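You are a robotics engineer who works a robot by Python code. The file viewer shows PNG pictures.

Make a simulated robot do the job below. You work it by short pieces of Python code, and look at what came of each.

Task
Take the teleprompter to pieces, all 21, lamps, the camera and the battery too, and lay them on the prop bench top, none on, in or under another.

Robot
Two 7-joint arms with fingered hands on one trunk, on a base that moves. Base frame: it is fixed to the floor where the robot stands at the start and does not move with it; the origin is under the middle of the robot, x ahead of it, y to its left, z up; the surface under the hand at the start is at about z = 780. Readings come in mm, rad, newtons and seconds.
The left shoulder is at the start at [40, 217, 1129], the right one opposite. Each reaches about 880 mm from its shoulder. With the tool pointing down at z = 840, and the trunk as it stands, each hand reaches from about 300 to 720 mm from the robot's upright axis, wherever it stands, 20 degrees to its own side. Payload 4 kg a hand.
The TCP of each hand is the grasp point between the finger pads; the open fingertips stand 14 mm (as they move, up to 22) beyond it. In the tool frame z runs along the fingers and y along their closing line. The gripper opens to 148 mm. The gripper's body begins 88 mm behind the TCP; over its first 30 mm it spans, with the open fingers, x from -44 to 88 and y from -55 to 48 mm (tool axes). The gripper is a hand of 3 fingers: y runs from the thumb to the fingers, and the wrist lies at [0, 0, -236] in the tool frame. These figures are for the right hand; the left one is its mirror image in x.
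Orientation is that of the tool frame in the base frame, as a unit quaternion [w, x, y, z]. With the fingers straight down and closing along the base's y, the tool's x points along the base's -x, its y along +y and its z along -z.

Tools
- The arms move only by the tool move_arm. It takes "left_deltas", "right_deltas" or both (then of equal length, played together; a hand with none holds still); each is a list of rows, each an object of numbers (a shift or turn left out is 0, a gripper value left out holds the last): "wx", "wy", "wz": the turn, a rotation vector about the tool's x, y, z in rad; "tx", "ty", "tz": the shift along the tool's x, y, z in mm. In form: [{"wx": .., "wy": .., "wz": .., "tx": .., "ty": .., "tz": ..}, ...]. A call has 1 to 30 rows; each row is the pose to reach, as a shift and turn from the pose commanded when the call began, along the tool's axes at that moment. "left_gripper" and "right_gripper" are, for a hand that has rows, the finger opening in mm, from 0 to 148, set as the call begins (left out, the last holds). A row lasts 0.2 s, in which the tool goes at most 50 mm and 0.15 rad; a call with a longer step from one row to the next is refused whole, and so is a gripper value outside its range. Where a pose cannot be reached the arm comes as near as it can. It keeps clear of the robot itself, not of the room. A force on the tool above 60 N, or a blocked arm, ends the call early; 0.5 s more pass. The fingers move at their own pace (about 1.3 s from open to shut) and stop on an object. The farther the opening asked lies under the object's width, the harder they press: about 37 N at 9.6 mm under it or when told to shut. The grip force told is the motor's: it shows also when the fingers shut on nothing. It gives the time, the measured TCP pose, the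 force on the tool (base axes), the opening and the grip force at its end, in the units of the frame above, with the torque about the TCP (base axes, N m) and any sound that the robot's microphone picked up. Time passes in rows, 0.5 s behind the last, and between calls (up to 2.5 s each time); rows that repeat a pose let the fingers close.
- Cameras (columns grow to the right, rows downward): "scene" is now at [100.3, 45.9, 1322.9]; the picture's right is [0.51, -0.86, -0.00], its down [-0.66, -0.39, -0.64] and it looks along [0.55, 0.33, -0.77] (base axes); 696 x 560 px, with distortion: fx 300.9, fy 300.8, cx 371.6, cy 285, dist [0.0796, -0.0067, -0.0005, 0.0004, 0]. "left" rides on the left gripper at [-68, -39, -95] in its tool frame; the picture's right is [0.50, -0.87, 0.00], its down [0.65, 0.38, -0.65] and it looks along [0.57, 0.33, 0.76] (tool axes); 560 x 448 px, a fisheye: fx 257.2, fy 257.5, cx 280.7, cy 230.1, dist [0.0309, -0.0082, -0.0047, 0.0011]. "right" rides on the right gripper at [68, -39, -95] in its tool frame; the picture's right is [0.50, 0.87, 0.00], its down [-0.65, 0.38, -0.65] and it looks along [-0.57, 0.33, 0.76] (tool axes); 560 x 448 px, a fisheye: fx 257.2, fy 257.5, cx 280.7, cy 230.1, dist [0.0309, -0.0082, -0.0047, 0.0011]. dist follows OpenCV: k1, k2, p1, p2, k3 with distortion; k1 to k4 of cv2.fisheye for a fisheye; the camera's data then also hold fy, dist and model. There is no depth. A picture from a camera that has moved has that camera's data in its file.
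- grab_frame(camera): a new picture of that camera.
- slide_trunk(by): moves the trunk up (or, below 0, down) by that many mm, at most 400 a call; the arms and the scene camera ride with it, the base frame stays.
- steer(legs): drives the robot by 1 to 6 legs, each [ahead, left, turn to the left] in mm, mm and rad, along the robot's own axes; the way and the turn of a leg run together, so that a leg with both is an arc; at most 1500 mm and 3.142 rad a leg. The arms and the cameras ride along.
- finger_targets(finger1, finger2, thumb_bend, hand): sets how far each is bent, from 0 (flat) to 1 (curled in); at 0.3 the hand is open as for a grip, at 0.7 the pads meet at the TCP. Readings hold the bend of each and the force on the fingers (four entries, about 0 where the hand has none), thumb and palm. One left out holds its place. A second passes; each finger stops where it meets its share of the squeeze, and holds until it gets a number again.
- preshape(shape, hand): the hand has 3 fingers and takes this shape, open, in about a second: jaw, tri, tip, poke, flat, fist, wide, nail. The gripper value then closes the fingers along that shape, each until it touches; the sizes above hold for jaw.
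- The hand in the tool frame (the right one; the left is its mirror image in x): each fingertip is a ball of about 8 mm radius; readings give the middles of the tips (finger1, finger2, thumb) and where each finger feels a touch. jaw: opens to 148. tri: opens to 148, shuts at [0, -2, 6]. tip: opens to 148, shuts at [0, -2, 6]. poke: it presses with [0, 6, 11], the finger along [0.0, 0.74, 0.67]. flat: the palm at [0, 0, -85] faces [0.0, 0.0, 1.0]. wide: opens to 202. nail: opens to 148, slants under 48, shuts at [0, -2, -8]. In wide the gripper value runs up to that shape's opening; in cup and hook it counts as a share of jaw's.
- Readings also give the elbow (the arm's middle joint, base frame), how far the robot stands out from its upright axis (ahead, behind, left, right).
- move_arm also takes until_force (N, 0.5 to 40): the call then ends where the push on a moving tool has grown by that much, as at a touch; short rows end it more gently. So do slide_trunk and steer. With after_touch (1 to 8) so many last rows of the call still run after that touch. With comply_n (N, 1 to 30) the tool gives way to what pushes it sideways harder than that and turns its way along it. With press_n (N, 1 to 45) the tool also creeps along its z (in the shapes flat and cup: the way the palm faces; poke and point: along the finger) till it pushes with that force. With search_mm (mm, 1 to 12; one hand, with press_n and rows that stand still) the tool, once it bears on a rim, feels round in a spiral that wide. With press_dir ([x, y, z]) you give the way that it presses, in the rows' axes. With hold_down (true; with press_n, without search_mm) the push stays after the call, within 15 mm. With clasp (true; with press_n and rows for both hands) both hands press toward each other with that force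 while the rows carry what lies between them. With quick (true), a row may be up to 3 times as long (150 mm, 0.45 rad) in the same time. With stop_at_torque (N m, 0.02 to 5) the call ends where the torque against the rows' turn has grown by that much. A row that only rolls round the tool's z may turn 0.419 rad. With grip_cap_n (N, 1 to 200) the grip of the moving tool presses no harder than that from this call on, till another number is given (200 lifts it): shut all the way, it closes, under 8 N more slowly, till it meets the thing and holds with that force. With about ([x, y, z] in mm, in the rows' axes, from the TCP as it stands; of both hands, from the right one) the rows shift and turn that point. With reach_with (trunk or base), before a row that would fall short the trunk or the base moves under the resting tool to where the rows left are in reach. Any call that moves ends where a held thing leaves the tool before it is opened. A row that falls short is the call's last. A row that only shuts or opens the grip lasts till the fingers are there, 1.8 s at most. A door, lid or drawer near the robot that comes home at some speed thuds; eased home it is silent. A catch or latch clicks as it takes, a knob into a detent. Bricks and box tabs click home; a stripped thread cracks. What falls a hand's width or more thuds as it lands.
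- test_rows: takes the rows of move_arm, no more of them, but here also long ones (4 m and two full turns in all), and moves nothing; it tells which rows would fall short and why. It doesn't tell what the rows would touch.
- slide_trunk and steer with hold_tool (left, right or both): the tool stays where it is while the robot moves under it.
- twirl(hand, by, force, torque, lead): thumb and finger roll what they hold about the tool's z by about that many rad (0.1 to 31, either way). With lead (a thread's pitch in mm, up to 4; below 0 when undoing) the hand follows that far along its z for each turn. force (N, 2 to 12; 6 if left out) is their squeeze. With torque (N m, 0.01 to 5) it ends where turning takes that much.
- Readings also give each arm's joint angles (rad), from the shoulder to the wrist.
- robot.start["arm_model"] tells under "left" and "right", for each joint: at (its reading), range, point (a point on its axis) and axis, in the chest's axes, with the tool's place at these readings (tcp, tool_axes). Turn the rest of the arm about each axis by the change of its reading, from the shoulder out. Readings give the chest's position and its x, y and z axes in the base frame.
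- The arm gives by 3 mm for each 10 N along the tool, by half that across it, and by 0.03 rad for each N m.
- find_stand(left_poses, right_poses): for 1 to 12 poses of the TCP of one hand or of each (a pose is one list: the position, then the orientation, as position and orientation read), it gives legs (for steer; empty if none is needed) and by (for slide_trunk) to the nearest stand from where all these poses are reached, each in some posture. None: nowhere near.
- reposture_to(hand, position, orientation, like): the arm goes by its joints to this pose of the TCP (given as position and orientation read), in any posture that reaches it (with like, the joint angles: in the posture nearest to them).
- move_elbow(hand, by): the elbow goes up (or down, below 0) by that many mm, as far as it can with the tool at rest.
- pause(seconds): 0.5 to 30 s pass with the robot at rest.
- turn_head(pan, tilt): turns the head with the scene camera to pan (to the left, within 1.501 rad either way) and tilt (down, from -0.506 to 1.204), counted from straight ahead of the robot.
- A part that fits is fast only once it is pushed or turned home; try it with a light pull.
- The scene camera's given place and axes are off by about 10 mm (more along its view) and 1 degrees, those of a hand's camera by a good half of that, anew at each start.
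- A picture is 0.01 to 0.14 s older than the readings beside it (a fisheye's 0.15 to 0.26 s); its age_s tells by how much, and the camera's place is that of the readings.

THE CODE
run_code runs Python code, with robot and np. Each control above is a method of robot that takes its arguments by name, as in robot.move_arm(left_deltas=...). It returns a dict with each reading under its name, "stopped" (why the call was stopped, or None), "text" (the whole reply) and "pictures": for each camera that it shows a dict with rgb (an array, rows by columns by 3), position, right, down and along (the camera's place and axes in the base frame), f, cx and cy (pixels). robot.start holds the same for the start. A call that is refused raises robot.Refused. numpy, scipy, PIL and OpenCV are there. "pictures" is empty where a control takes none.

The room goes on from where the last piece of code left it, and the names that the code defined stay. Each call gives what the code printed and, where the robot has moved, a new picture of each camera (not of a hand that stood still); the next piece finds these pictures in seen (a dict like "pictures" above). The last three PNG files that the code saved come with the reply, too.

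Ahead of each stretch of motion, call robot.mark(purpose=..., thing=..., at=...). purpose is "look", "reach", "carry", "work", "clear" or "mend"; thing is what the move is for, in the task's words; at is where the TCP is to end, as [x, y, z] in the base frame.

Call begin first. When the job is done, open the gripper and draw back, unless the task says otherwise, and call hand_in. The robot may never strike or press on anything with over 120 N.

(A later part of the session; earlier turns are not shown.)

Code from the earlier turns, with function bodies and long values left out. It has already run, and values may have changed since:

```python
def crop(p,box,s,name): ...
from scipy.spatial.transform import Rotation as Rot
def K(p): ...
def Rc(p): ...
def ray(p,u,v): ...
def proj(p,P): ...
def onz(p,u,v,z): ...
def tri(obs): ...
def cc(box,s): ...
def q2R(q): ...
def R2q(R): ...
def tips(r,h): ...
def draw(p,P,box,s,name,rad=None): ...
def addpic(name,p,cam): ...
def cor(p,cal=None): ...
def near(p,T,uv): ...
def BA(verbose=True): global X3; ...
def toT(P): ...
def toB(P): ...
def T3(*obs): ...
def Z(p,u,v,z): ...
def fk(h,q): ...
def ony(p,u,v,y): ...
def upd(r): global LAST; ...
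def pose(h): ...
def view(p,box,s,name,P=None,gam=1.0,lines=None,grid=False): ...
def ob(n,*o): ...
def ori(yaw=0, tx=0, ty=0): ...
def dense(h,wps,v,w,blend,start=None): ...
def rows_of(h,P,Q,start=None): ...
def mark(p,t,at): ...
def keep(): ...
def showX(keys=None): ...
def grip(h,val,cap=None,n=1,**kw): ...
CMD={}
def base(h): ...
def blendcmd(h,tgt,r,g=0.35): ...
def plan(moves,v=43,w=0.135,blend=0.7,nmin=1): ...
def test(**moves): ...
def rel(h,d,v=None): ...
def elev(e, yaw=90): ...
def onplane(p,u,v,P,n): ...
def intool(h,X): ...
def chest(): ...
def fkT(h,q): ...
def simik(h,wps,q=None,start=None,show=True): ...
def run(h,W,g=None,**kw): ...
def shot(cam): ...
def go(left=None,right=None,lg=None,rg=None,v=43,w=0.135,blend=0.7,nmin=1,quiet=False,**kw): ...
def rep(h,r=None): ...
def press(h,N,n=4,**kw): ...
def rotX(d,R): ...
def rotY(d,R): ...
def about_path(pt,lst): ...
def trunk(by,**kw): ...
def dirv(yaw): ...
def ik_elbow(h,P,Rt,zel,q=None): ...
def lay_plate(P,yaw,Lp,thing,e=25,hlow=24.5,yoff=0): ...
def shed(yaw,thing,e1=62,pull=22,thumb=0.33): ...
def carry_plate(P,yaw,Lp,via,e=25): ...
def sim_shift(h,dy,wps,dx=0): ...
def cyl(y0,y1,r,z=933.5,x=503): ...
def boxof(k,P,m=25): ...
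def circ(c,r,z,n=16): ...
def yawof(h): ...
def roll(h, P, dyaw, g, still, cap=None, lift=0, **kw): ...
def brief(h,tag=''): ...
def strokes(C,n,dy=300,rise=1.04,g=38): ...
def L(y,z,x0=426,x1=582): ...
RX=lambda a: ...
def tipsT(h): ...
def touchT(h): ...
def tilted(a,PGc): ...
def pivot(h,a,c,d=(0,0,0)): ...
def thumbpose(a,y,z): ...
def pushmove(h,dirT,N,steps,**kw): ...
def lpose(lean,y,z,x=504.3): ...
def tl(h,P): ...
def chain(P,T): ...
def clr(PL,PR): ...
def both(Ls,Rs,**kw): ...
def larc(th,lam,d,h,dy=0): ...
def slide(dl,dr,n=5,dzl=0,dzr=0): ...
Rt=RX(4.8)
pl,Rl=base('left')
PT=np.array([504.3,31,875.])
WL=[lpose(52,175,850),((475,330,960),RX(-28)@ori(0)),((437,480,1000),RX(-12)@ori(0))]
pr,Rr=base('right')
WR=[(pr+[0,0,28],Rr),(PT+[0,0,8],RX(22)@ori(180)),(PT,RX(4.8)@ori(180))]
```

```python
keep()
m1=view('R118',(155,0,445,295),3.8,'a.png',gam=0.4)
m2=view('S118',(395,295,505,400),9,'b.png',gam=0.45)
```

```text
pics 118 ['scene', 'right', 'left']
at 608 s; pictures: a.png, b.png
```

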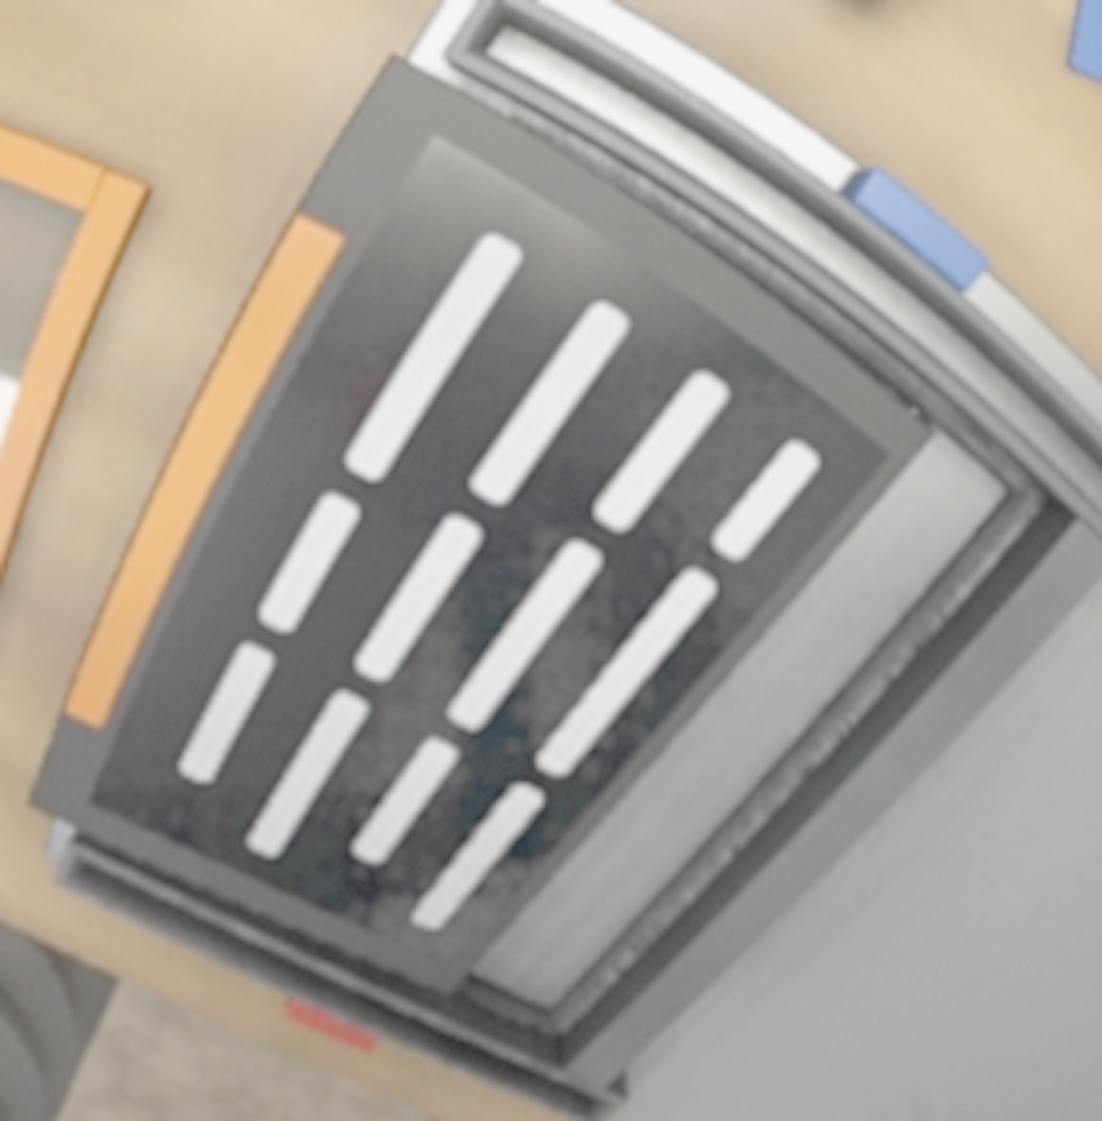

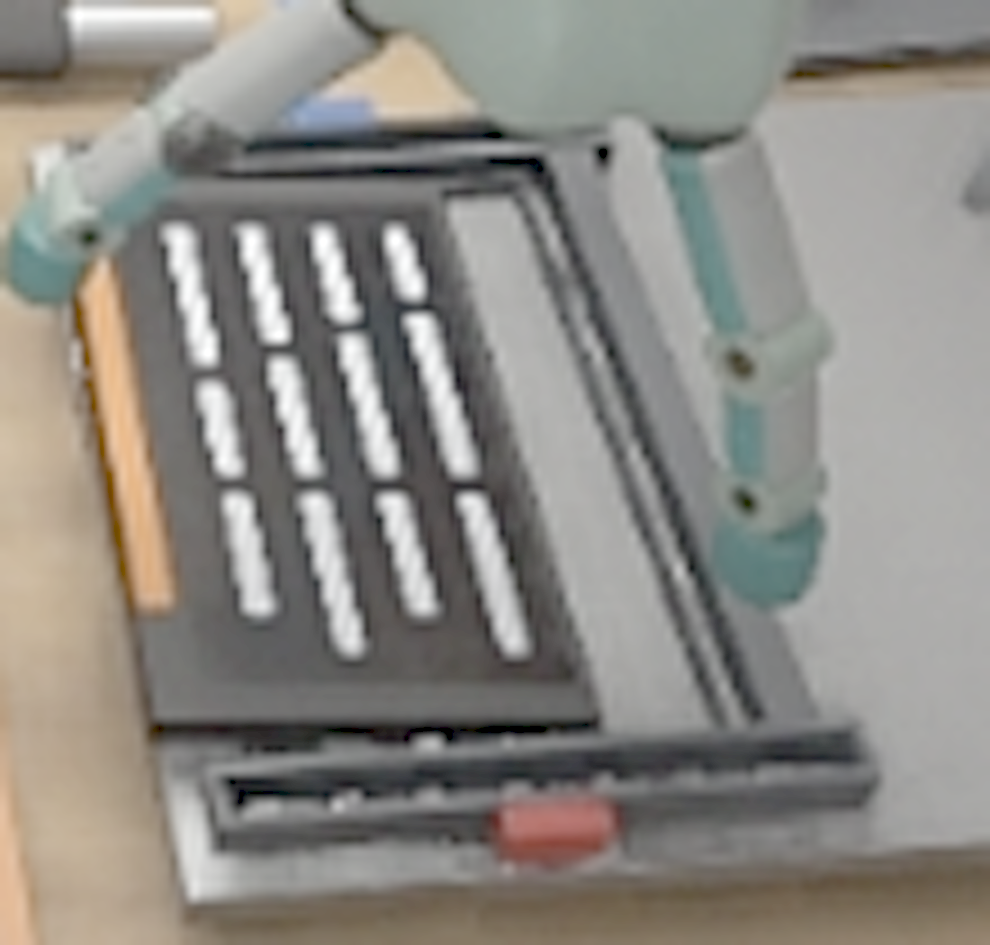

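```python
FF=Z('R118',*m1(395,57),812); FN=Z('R118',*m1(32,802),812); RF=Z('R118',*m1(931,430),803.5); RN=Z('R118',*m1(457,997),803.5)
print(FF,FN,RF,RN)
print(T3(('R118',*m1(32,802)),('S118',*m2(150,722))),T3(('R118',*m1(457,997)),('S118',*m2(596,718))),T3(('R118',*m1(931,430)),('S118',*m2(440,180))))
print('floor corners',Z('R118',*m1(1008,487),798),Z('R118',*m1(548,1003),792.5), 'rim',Z('R118',*m1(1035,487),799),Z('R118',*m1(555,1030),799))
```

```text
[584.7  98.6 812. ] [432.2 104.  812. ] [581.5  -2.8 803.5] [426.6   0.3 803.5]
(array([429.6, 105.4, 808.9]), [0.6, 0.6]) (array([426.1,   1.5, 802.4]), [1.5, 1.5]) (array([581.6,  -3.8, 803. ]), [0.7, 0.7])
floor corners [583.1 -23.7 798. ] [427.4 -24.1 792.5] rim [586.5 -27.5 799. ] [426.  -27.1 799. ]
at 608 s; pictures: none, as the robot has not moved
```

```python
RZ=lambda a: Rot.from_euler('z',a,degrees=True).as_matrix()
RG=RZ(-1.9)@RX(1.8)@ori(180); fm2=np.array([0,36,6.])
def gpose(z,y=-12.2): return (np.array([505.2,y,z])-RG@fm2,RG)
mark('reach','tablet',gpose(804)[0])
r=upd(robot.finger_targets(finger1=0.354,finger2=0.354,hand='right')); print(r['right_fingertips'])
r=run('right',[gpose(835)+(25,),gpose(816)+(12,)]); print(tipsT('right'))
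```

```text
[[64.0, 36.0, 5.7], [-63.0, 35.7, 6.6], [0.3, -90.7, 1.1]]
6 rows: ['every row is in reach']
right p [506.   23.  824.1] z [-0.0, 0.03, -1.0] F [-0.6 -0.6  0. ] T [-0.01, 0.03, 0.01] open 127.2 grip 0.0 stop 
   elbow [ 346.1 -213.  1097.5] q [1.35, 0.78, -1.56, 1.86, -2.28, 1.74, -1.0] ff [0.0, 0.0, 0.0, 0.1, 0.1, 0.1] t 611.3 out [568.0, 276.0, 587.0, 518.0]
[[568.2 -14.8 816.3]
 [441.8 -10.3 816.6]
 [509.5 113.7 825.8]]
at 611 s; pictures: scene, right
```

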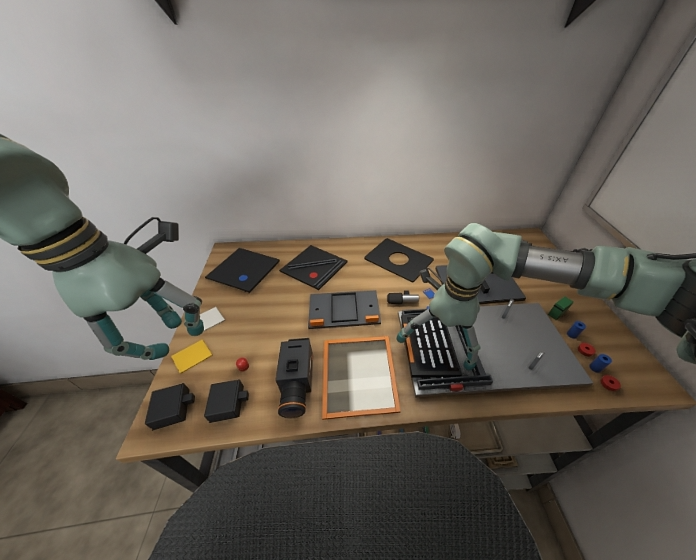

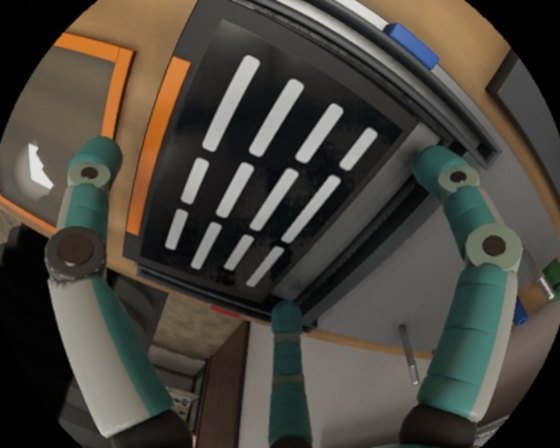

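```python
keep()
r=go(right=[gpose(799,-11.8)+(2.0,)],until_force=2.5); print(tipsT('right'),touchT('right'))
```

```text
pics 119 ['scene', 'right', 'left']
right p [508.   23.3 810.9] z [0.0, 0.03, -1.0] F [ 0.5 -0.6  2. ] T [-0.08, -0.07, -0.02] open 127.3 grip 1.0 stop stopped in row 11 (right hand): the force on the tool changed by as much as was asked; the commanded pose now 
   elbow [ 346.8 -210.6 1084.9] q [1.33, 0.77, -1.57, 1.84, -2.3, 1.71, -0.99] ff [1.5, 0.0, 0.1, 0.0, 0.0, 0.1] t 614.0 out [569.0, 276.0, 587.0, 515.0]
   >> right_touch: [[65.2, 42.5, 14.0], -, -]
[[570.3 -14.3 803.4]
 [444.  -10.3 803.3]
 [511.1 114.  812.4]] [[571.9, -20.7, 795.7], None, None]
at 614 s; pictures: scene, right
```

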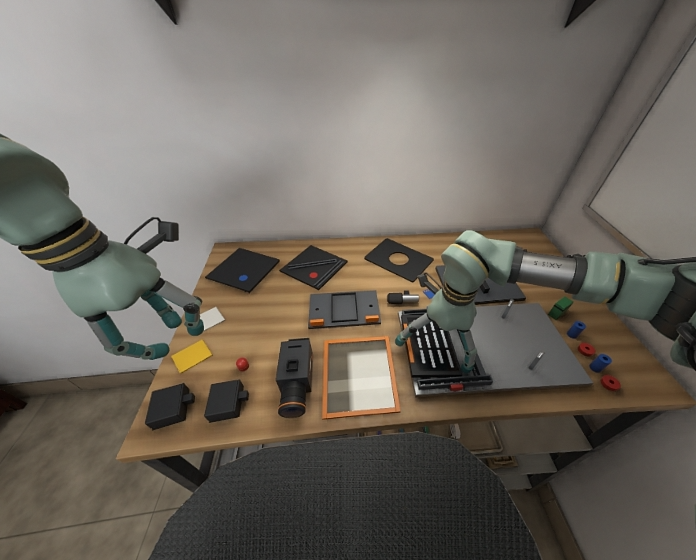

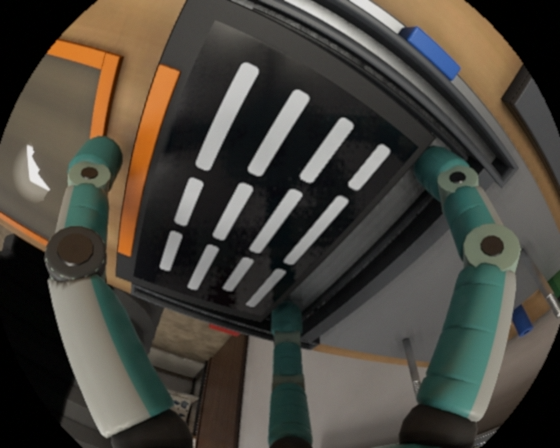

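```python
keep(); CMD['right']=(pose('right')[0]+[-1,0,0],RG)
r=go(right=[rel('right',[-0.5,0.5,1.0])],rg=100,grip_cap_n=13,nmin=6); print(r['right_shape'],r['right_fingertips']); print(tipsT('right'),touchT('right'))
```

```text
pics 120 ['scene', 'right', 'left']
right p [506.2  22.3 811.6] z [-0.0, 0.03, -1.0] F [ 0.8 -2.1  2.8] T [0.05, 0.05, 0.03] open 121.2 grip 13.2 stop 
   elbow [ 346.6 -209.7 1084.4] q [1.33, 0.78, -1.57, 1.84, -2.3, 1.71, -0.99] ff [9.6, 10.5, 0.1, 0.0, 17.5, 0.0] t 616.2 out [569.0, 276.0, 587.0, 516.0]
   >> right_touch: [[53.2, 28.2, 7.3], [-51.7, 28.9, 7.8], [-0.3, -76.2, 0.4]]
wide [[52.8, 32.5, 7.1], [-52.3, 33.1, 7.3], [0.6, -81.1, 4.2]]
[[558.  -11.6 803.4]
 [452.9  -8.8 803.3]
 [509.4 103.5 810. ]] [[558.5, -7.3, 803.3], [453.6, -4.6, 802.9], [508.4, 98.5, 813.7]]
at 616 s; pictures: scene, right
```

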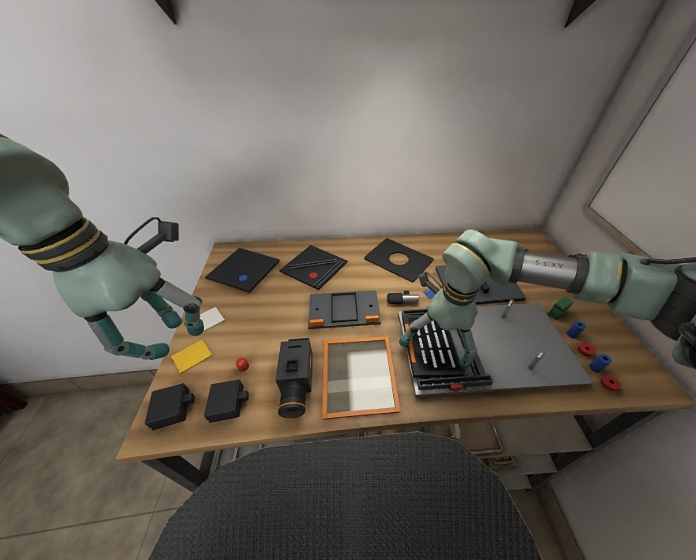

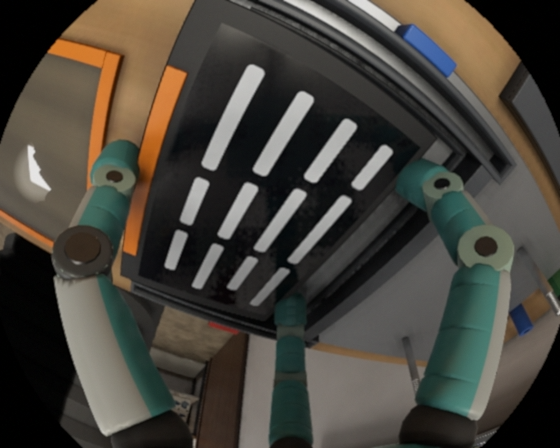

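```python
keep()
PD=np.array([613,421,0.]); RD=RZ(-90)@RX(-3.0)@ori(180); RC=RZ(-1.9)@RX(-2.5)@ori(180)
mark('carry','tablet',PD+[0,0,796])
p,R=base('right')
r=go(right=[(p+[0,0,8],R,6),(p+[0,0,48],RC,20)],blend=0.4); print(r['right_fingertips'])
tz=[t[2] if t else None for t in r.get('right_touch') or []]
ok=(not r['stopped']) and len(tz)==3 and all(t is not None for t in tz) and max(tz[:2])<10 and r.get('right_mean force',r['right_force'])[2]<-1.2
print(ok,tz)
if ok:
    h0=r['robot x, y, heading']
    r=upd(robot.steer(legs=[[0,160,0]])); h1=r['robot x, y, heading']; print(h0,h1,toT([h1[0],h1[1],0])); CMD.pop('left',None)
    CMD['right']=(pose('right')[0],RZ(np.degrees(h1[2]-h0[2]))@RC); rep('right')
    W=[((570,270,888),RZ(-45)@RX(-3)@ori(180),40),(PD+[0,-15,880],RD,40),(PD+[0,0,806],RD,24)]
    r=run('right',W); print(r['right_fingertips'])
    r=go(right=[(PD+[0,0,789],RD,2.5)],until_force=3); print(tipsT('right'),touchT('right'))
```

```text
pics 121 ['scene', 'right', 'left']
right p [508.3  23.  857.8] z [0.0, -0.04, -1.0] F [-0.5  0.4 -1.7] T [-0.02, 0.03, 0.01] open 121.1 grip 13.3 stop 
   elbow [ 357.4 -202.4 1121.4] q [1.46, 0.75, -1.6, 1.88, -2.29, 1.85, -0.99] ff [9.3, 9.5, 0.1, 0.0, 18.4, 0.0] t 617.7 out [569.0, 276.0, 587.0, 507.0]
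   >> right_touch: [[53.5, 27.0, 7.3], [-51.7, 26.8, 7.2], [0.0, -77.0, 1.1]]
[[52.5, 31.5, 7.3], [-51.1, 31.9, 7.0], [0.4, -82.8, 4.4]]
True [7.3, 7.2, 1.1]
[-42.8, 238.9, 0.316] [-90.8, 386.0, 0.318] [ 35.7 394.9   0. ]
right p [508.8 181.5 858.1] z [0.0, -0.04, -1.0] F [ 0.3  0.9 -2.7] T [-0.08, 0.03, 0.04] open 121.1 grip 12.9 stop 
   elbow [ 357.5  -49.5 1118.5] q [1.46, 0.75, -1.6, 1.88, -2.29, 1.85, -0.99] ff [9.3, 9.5, 0.0, 0.1, 18.4, 0.0] t 619.6 out [569.0, 276.0, 589.0, 506.0]
   >> right_touch: [[53.0, 26.8, 7.1], [-53.4, 26.8, 6.4], [-0.1, -77.2, 1.1]]
17 rows: ['every row is in reach']
right p [612.4 419.1 806.4] z [-0.05, 0.0, -1.0] F [ 0.1  0.4 -2.5] T [-0.01, 0.07, 0.0] open 120.3 grip 12.9 stop 
   elbow [ 426.8  217.9 1062.5] q [1.31, -0.03, -1.41, 0.9, -2.46, 1.9, 0.29] ff [9.3, 9.8, 0.0, 0.0, 18.4, 0.0] t 623.7 out [670.0, 276.0, 589.0, 276.0]
   >> right_touch: [[53.4, 25.8, 6.6], [-52.0, 27.4, 7.2], [-0.1, -77.3, 0.8]]
[[52.5, 31.5, 7.3], [-51.1, 31.9, 7.0], [0.4, -82.8, 4.4]]
right p [615.2 421.7 795.4] z [-0.05, -0.0, -1.0] F [-0.3 -0.7  0. ] T [0.01, -0.01, 0.04] open 119.7 grip 12.9 stop stopped in row 8 (right hand): the force on the tool changed by as much as was asked; the commanded pose now l
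   elbow [ 425.7  223.5 1059.6] q [1.29, -0.04, -1.41, 0.88, -2.46, 1.88, 0.3] ff [9.3, 9.6, 0.0, 0.0, 18.5, 0.1] t 625.7 out [671.0, 276.0, 589.0, 276.0]
   >> right_touch: [[53.4, 25.7, 6.9], [-52.1, 26.4, 7.0], [0.3, -77.6, 0.6]]
[[583.4 369.1 789.7]
 [583.1 472.7 789.8]
 [697.7 421.2 787.1]] [[589.2, 368.2, 789.9], [588.5, 473.7, 789.5], [692.7, 421.3, 791.1]]
at 626 s; pictures: scene, right, left
```

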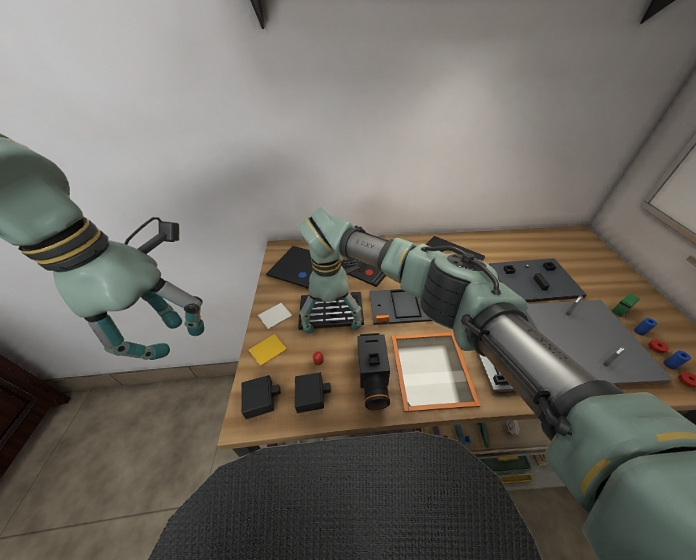

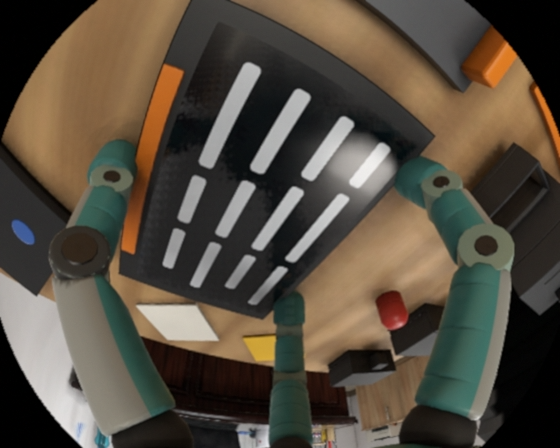

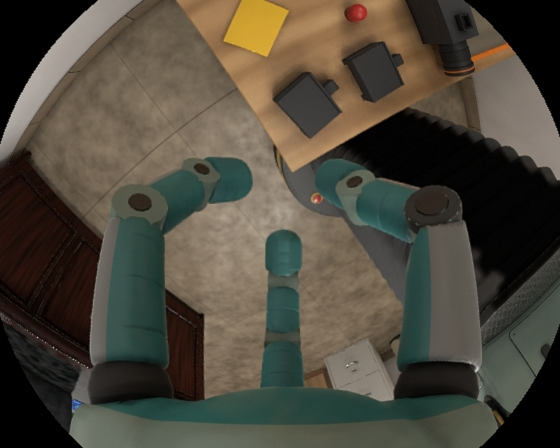

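```python
keep()
mark('clear','tablet',(430,130,1020))
r=grip('right',160,n=3)
W=[rel('right',[0,0,50],25),((590,370,930),ori(90)),((430,130,1020),ori(90))]
simik('right',W)
r=run('right',W)
```

```text
pics 122 ['scene', 'right', 'left']
right p [612.3 421.9 795.1] z [-0.05, -0.0, -1.0] F [-0.   0.  -0.1] T [-0.02, -0.0, 0.01] open 159.5 grip 0.1 stop 
   elbow [ 426.7  220.4 1058.3] q [1.29, -0.04, -1.41, 0.88, -2.46, 1.88, 0.3] ff [0.1, 0.0, 0.0, 0.1, 0.0, 0.0] t 628.6 out [675.0, 276.0, 589.0, 276.0]
   tips [[74.8, 43.3, 3.2], [-76.3, 44.0, 2.1], [-0.6, -88.1, 1.5]]
err 0.0 q [1.62, 0.97, -1.27, 2.13, -2.23, 2.33, 0.32] margin [1.35, 0.35, 1.16, 0.38, 0.41, 0.53, 2.56] elbow [ 303.1 -105.6 1175.4] minY -106 minZ 1058
14 rows: ['every row is in reach']
right p [ 429.4  127.1 1019.3] z [-0.0, -0.0, -1.0] F [ 0.2  0.3 -0.5] T [-0.01, 0.03, 0.03] open 159.5 grip 0.1 stop 
   elbow [ 298.4 -107.3 1178. ] q [1.65, 0.98, -1.29, 2.14, -2.2, 2.32, 0.34] ff [0.1, 0.1, 0.0, 0.1, 0.1, 0.0] t 632.9 out [498.0, 276.0, 586.0, 573.0]
at 633 s; pictures: scene, right
```

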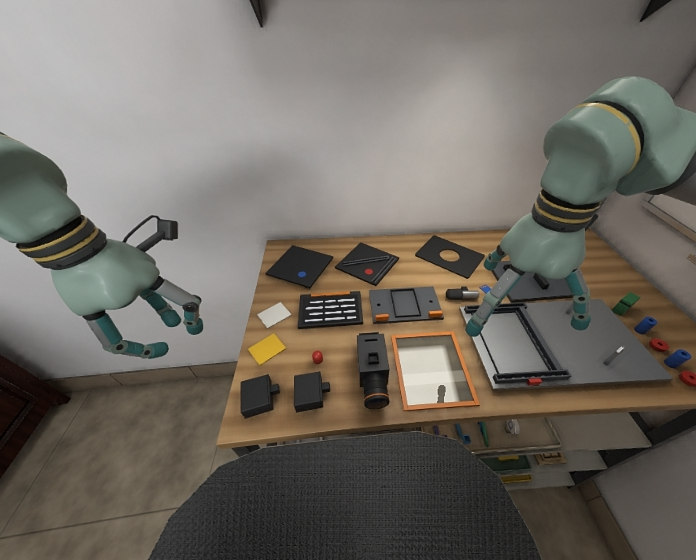

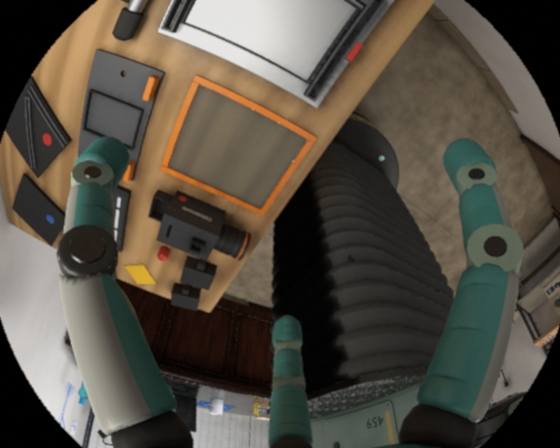

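```python
keep()
view('S123',(225,225,500,420),4,'a.png',gam=0.8)
view('S123',(440,225,696,410),4.3,'b.png',gam=0.8)
view('S118',(385,230,640,410),4.3,'c.png',gam=0.8)
```

```text
pics 123 ['scene', 'right', 'left']
at 633 s; pictures: a.png, b.png, c.png
```

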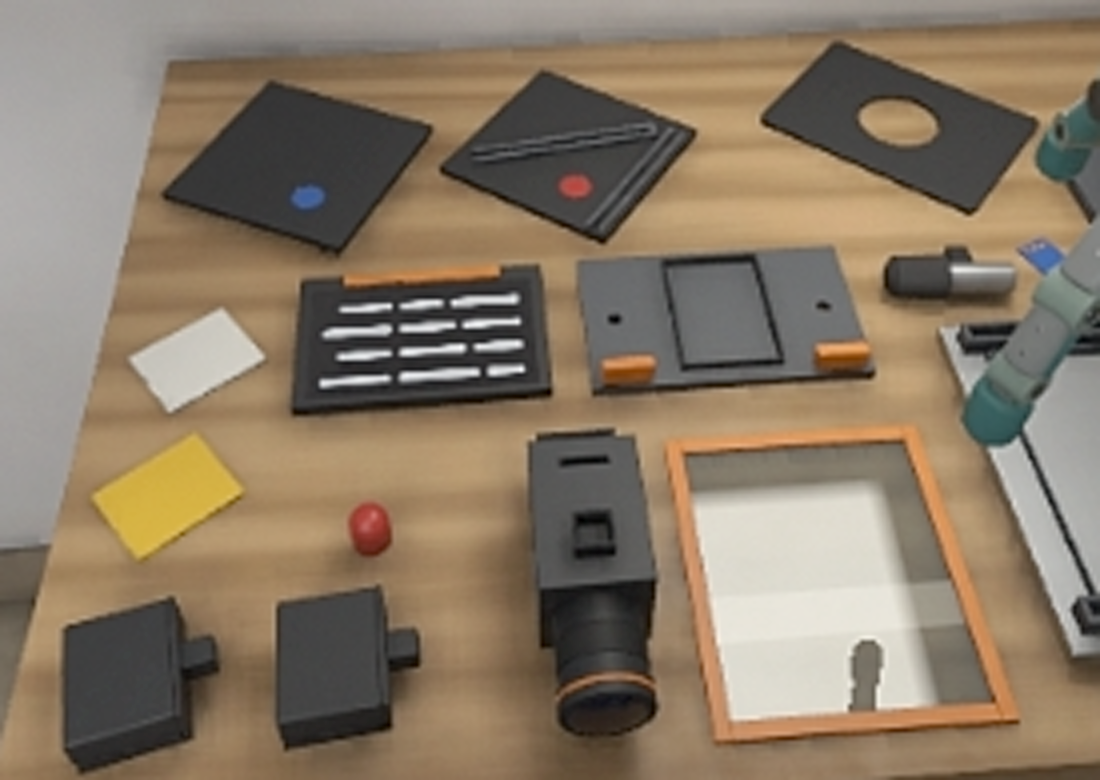

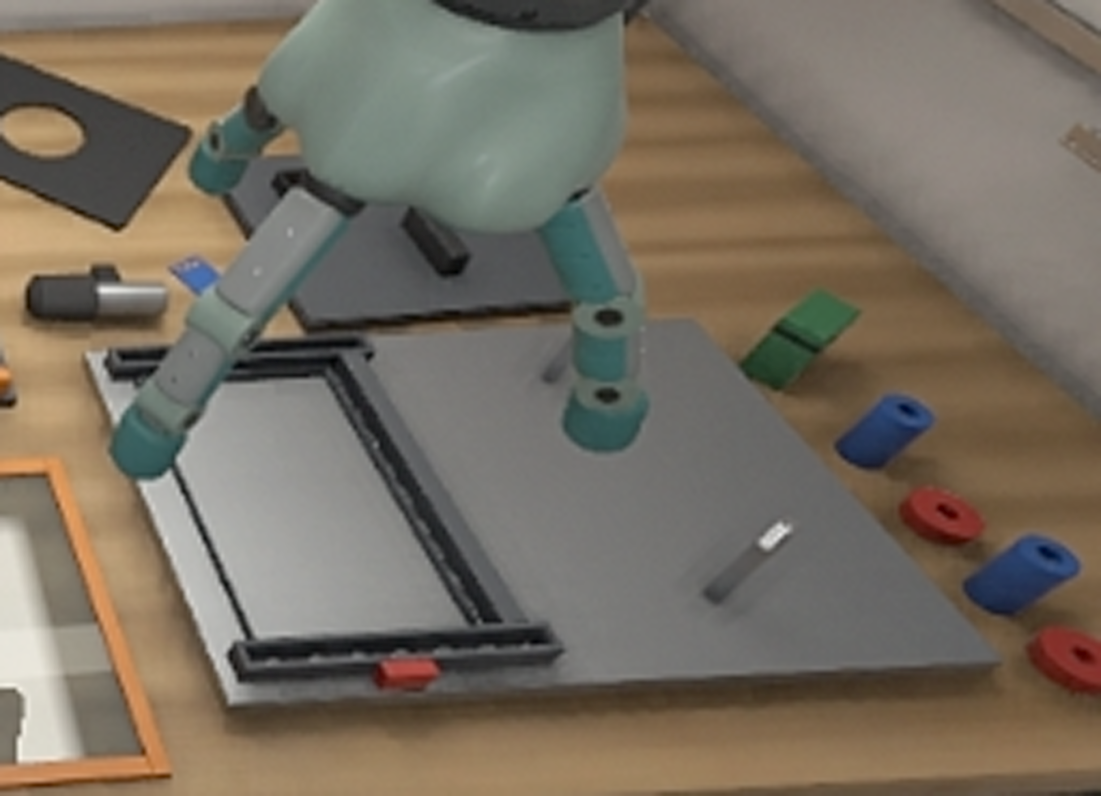

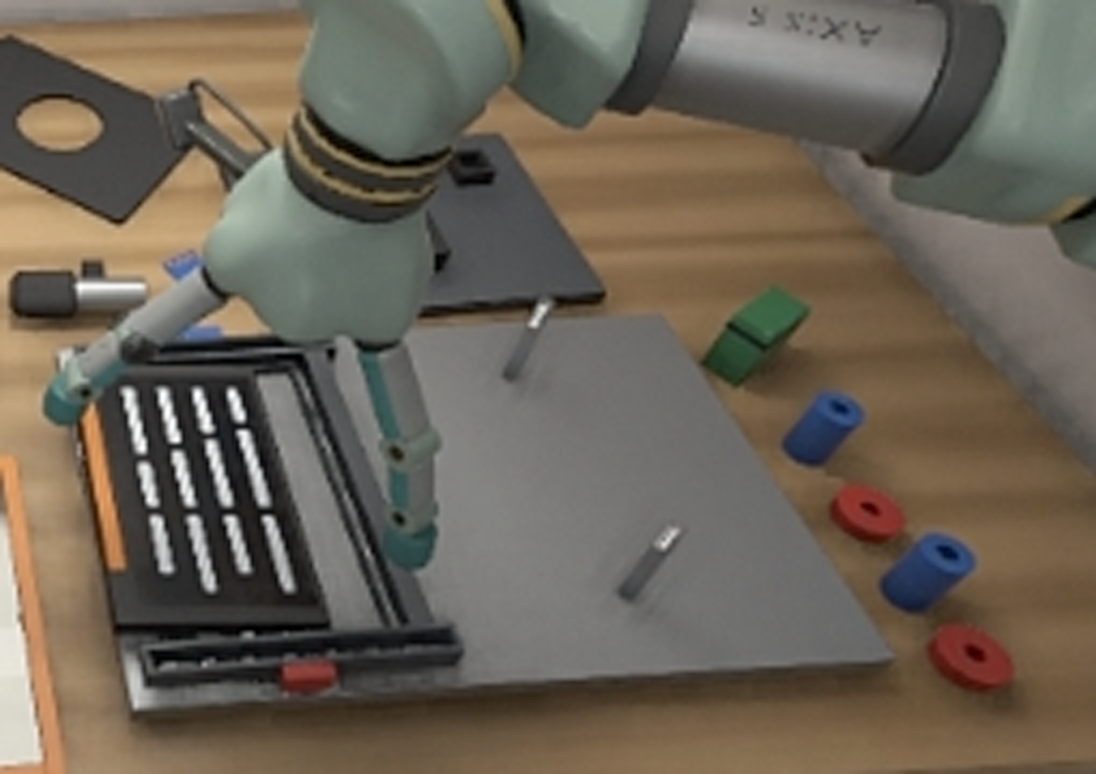

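```python
m1=view('R83',(380,90,510,210),7,'a.png',gam=0.6,lines=[L(-257,779,396,611)])
m2=view('R99',(430,180,560,310),7,'b.png',gam=0.6)
print(Z('S118',385+738/4.3,230+383/4.3,779),Z('S118',385+705/4.3,230+362/4.3,779),Z('S118',385+660/4.3,230+315/4.3,792.5),Z('S118',385+890/4.3,230+657/4.3,792.5))
```

```text
[ 564.3 -286.7  779. ] [ 580.5 -276.4  779. ] [ 606.6 -257.5  792.5] [ 394.3 -256.   792.5]
at 633 s; pictures: a.png, b.png
```

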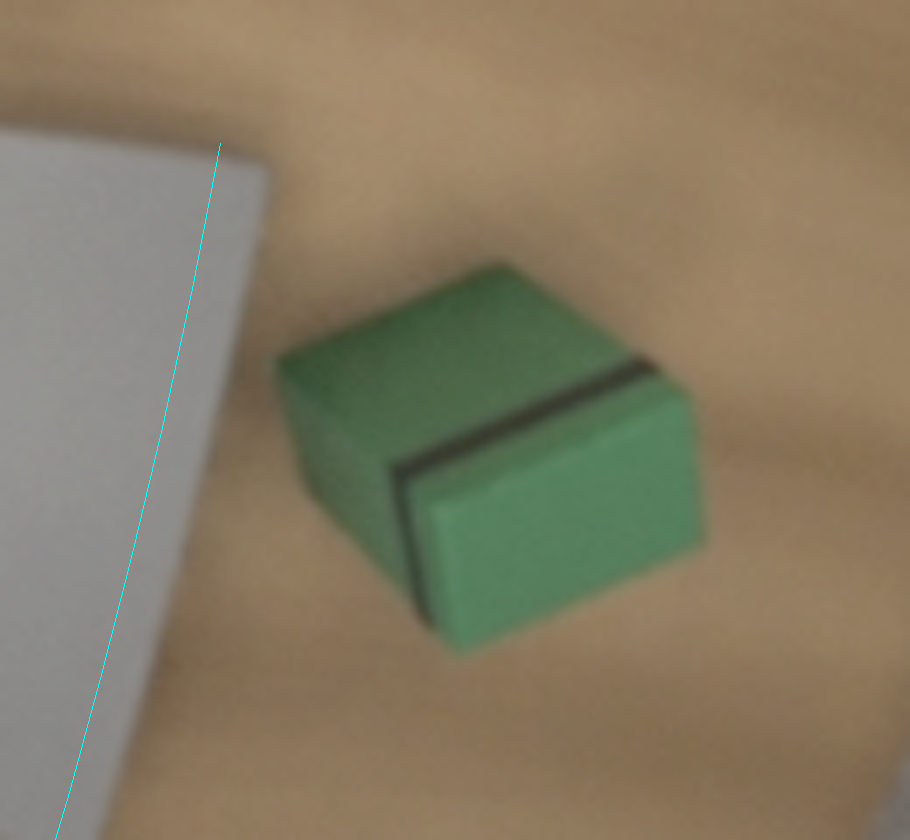

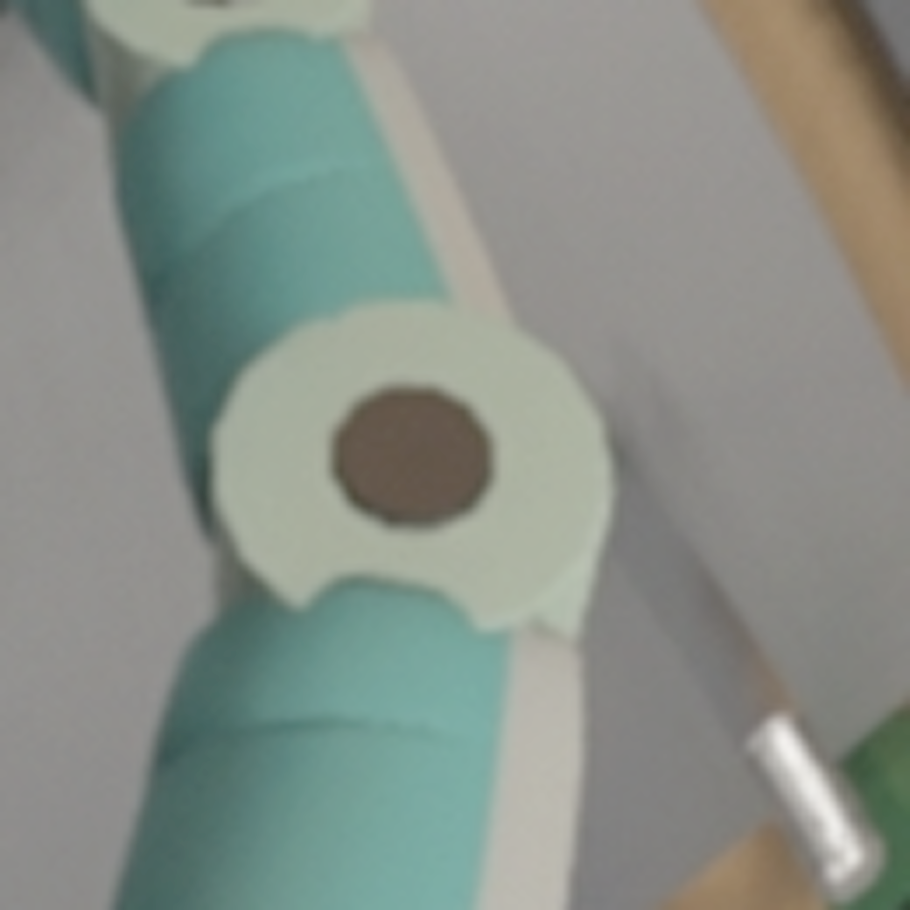

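Request:
hand_in()

```text
Handed in.
```

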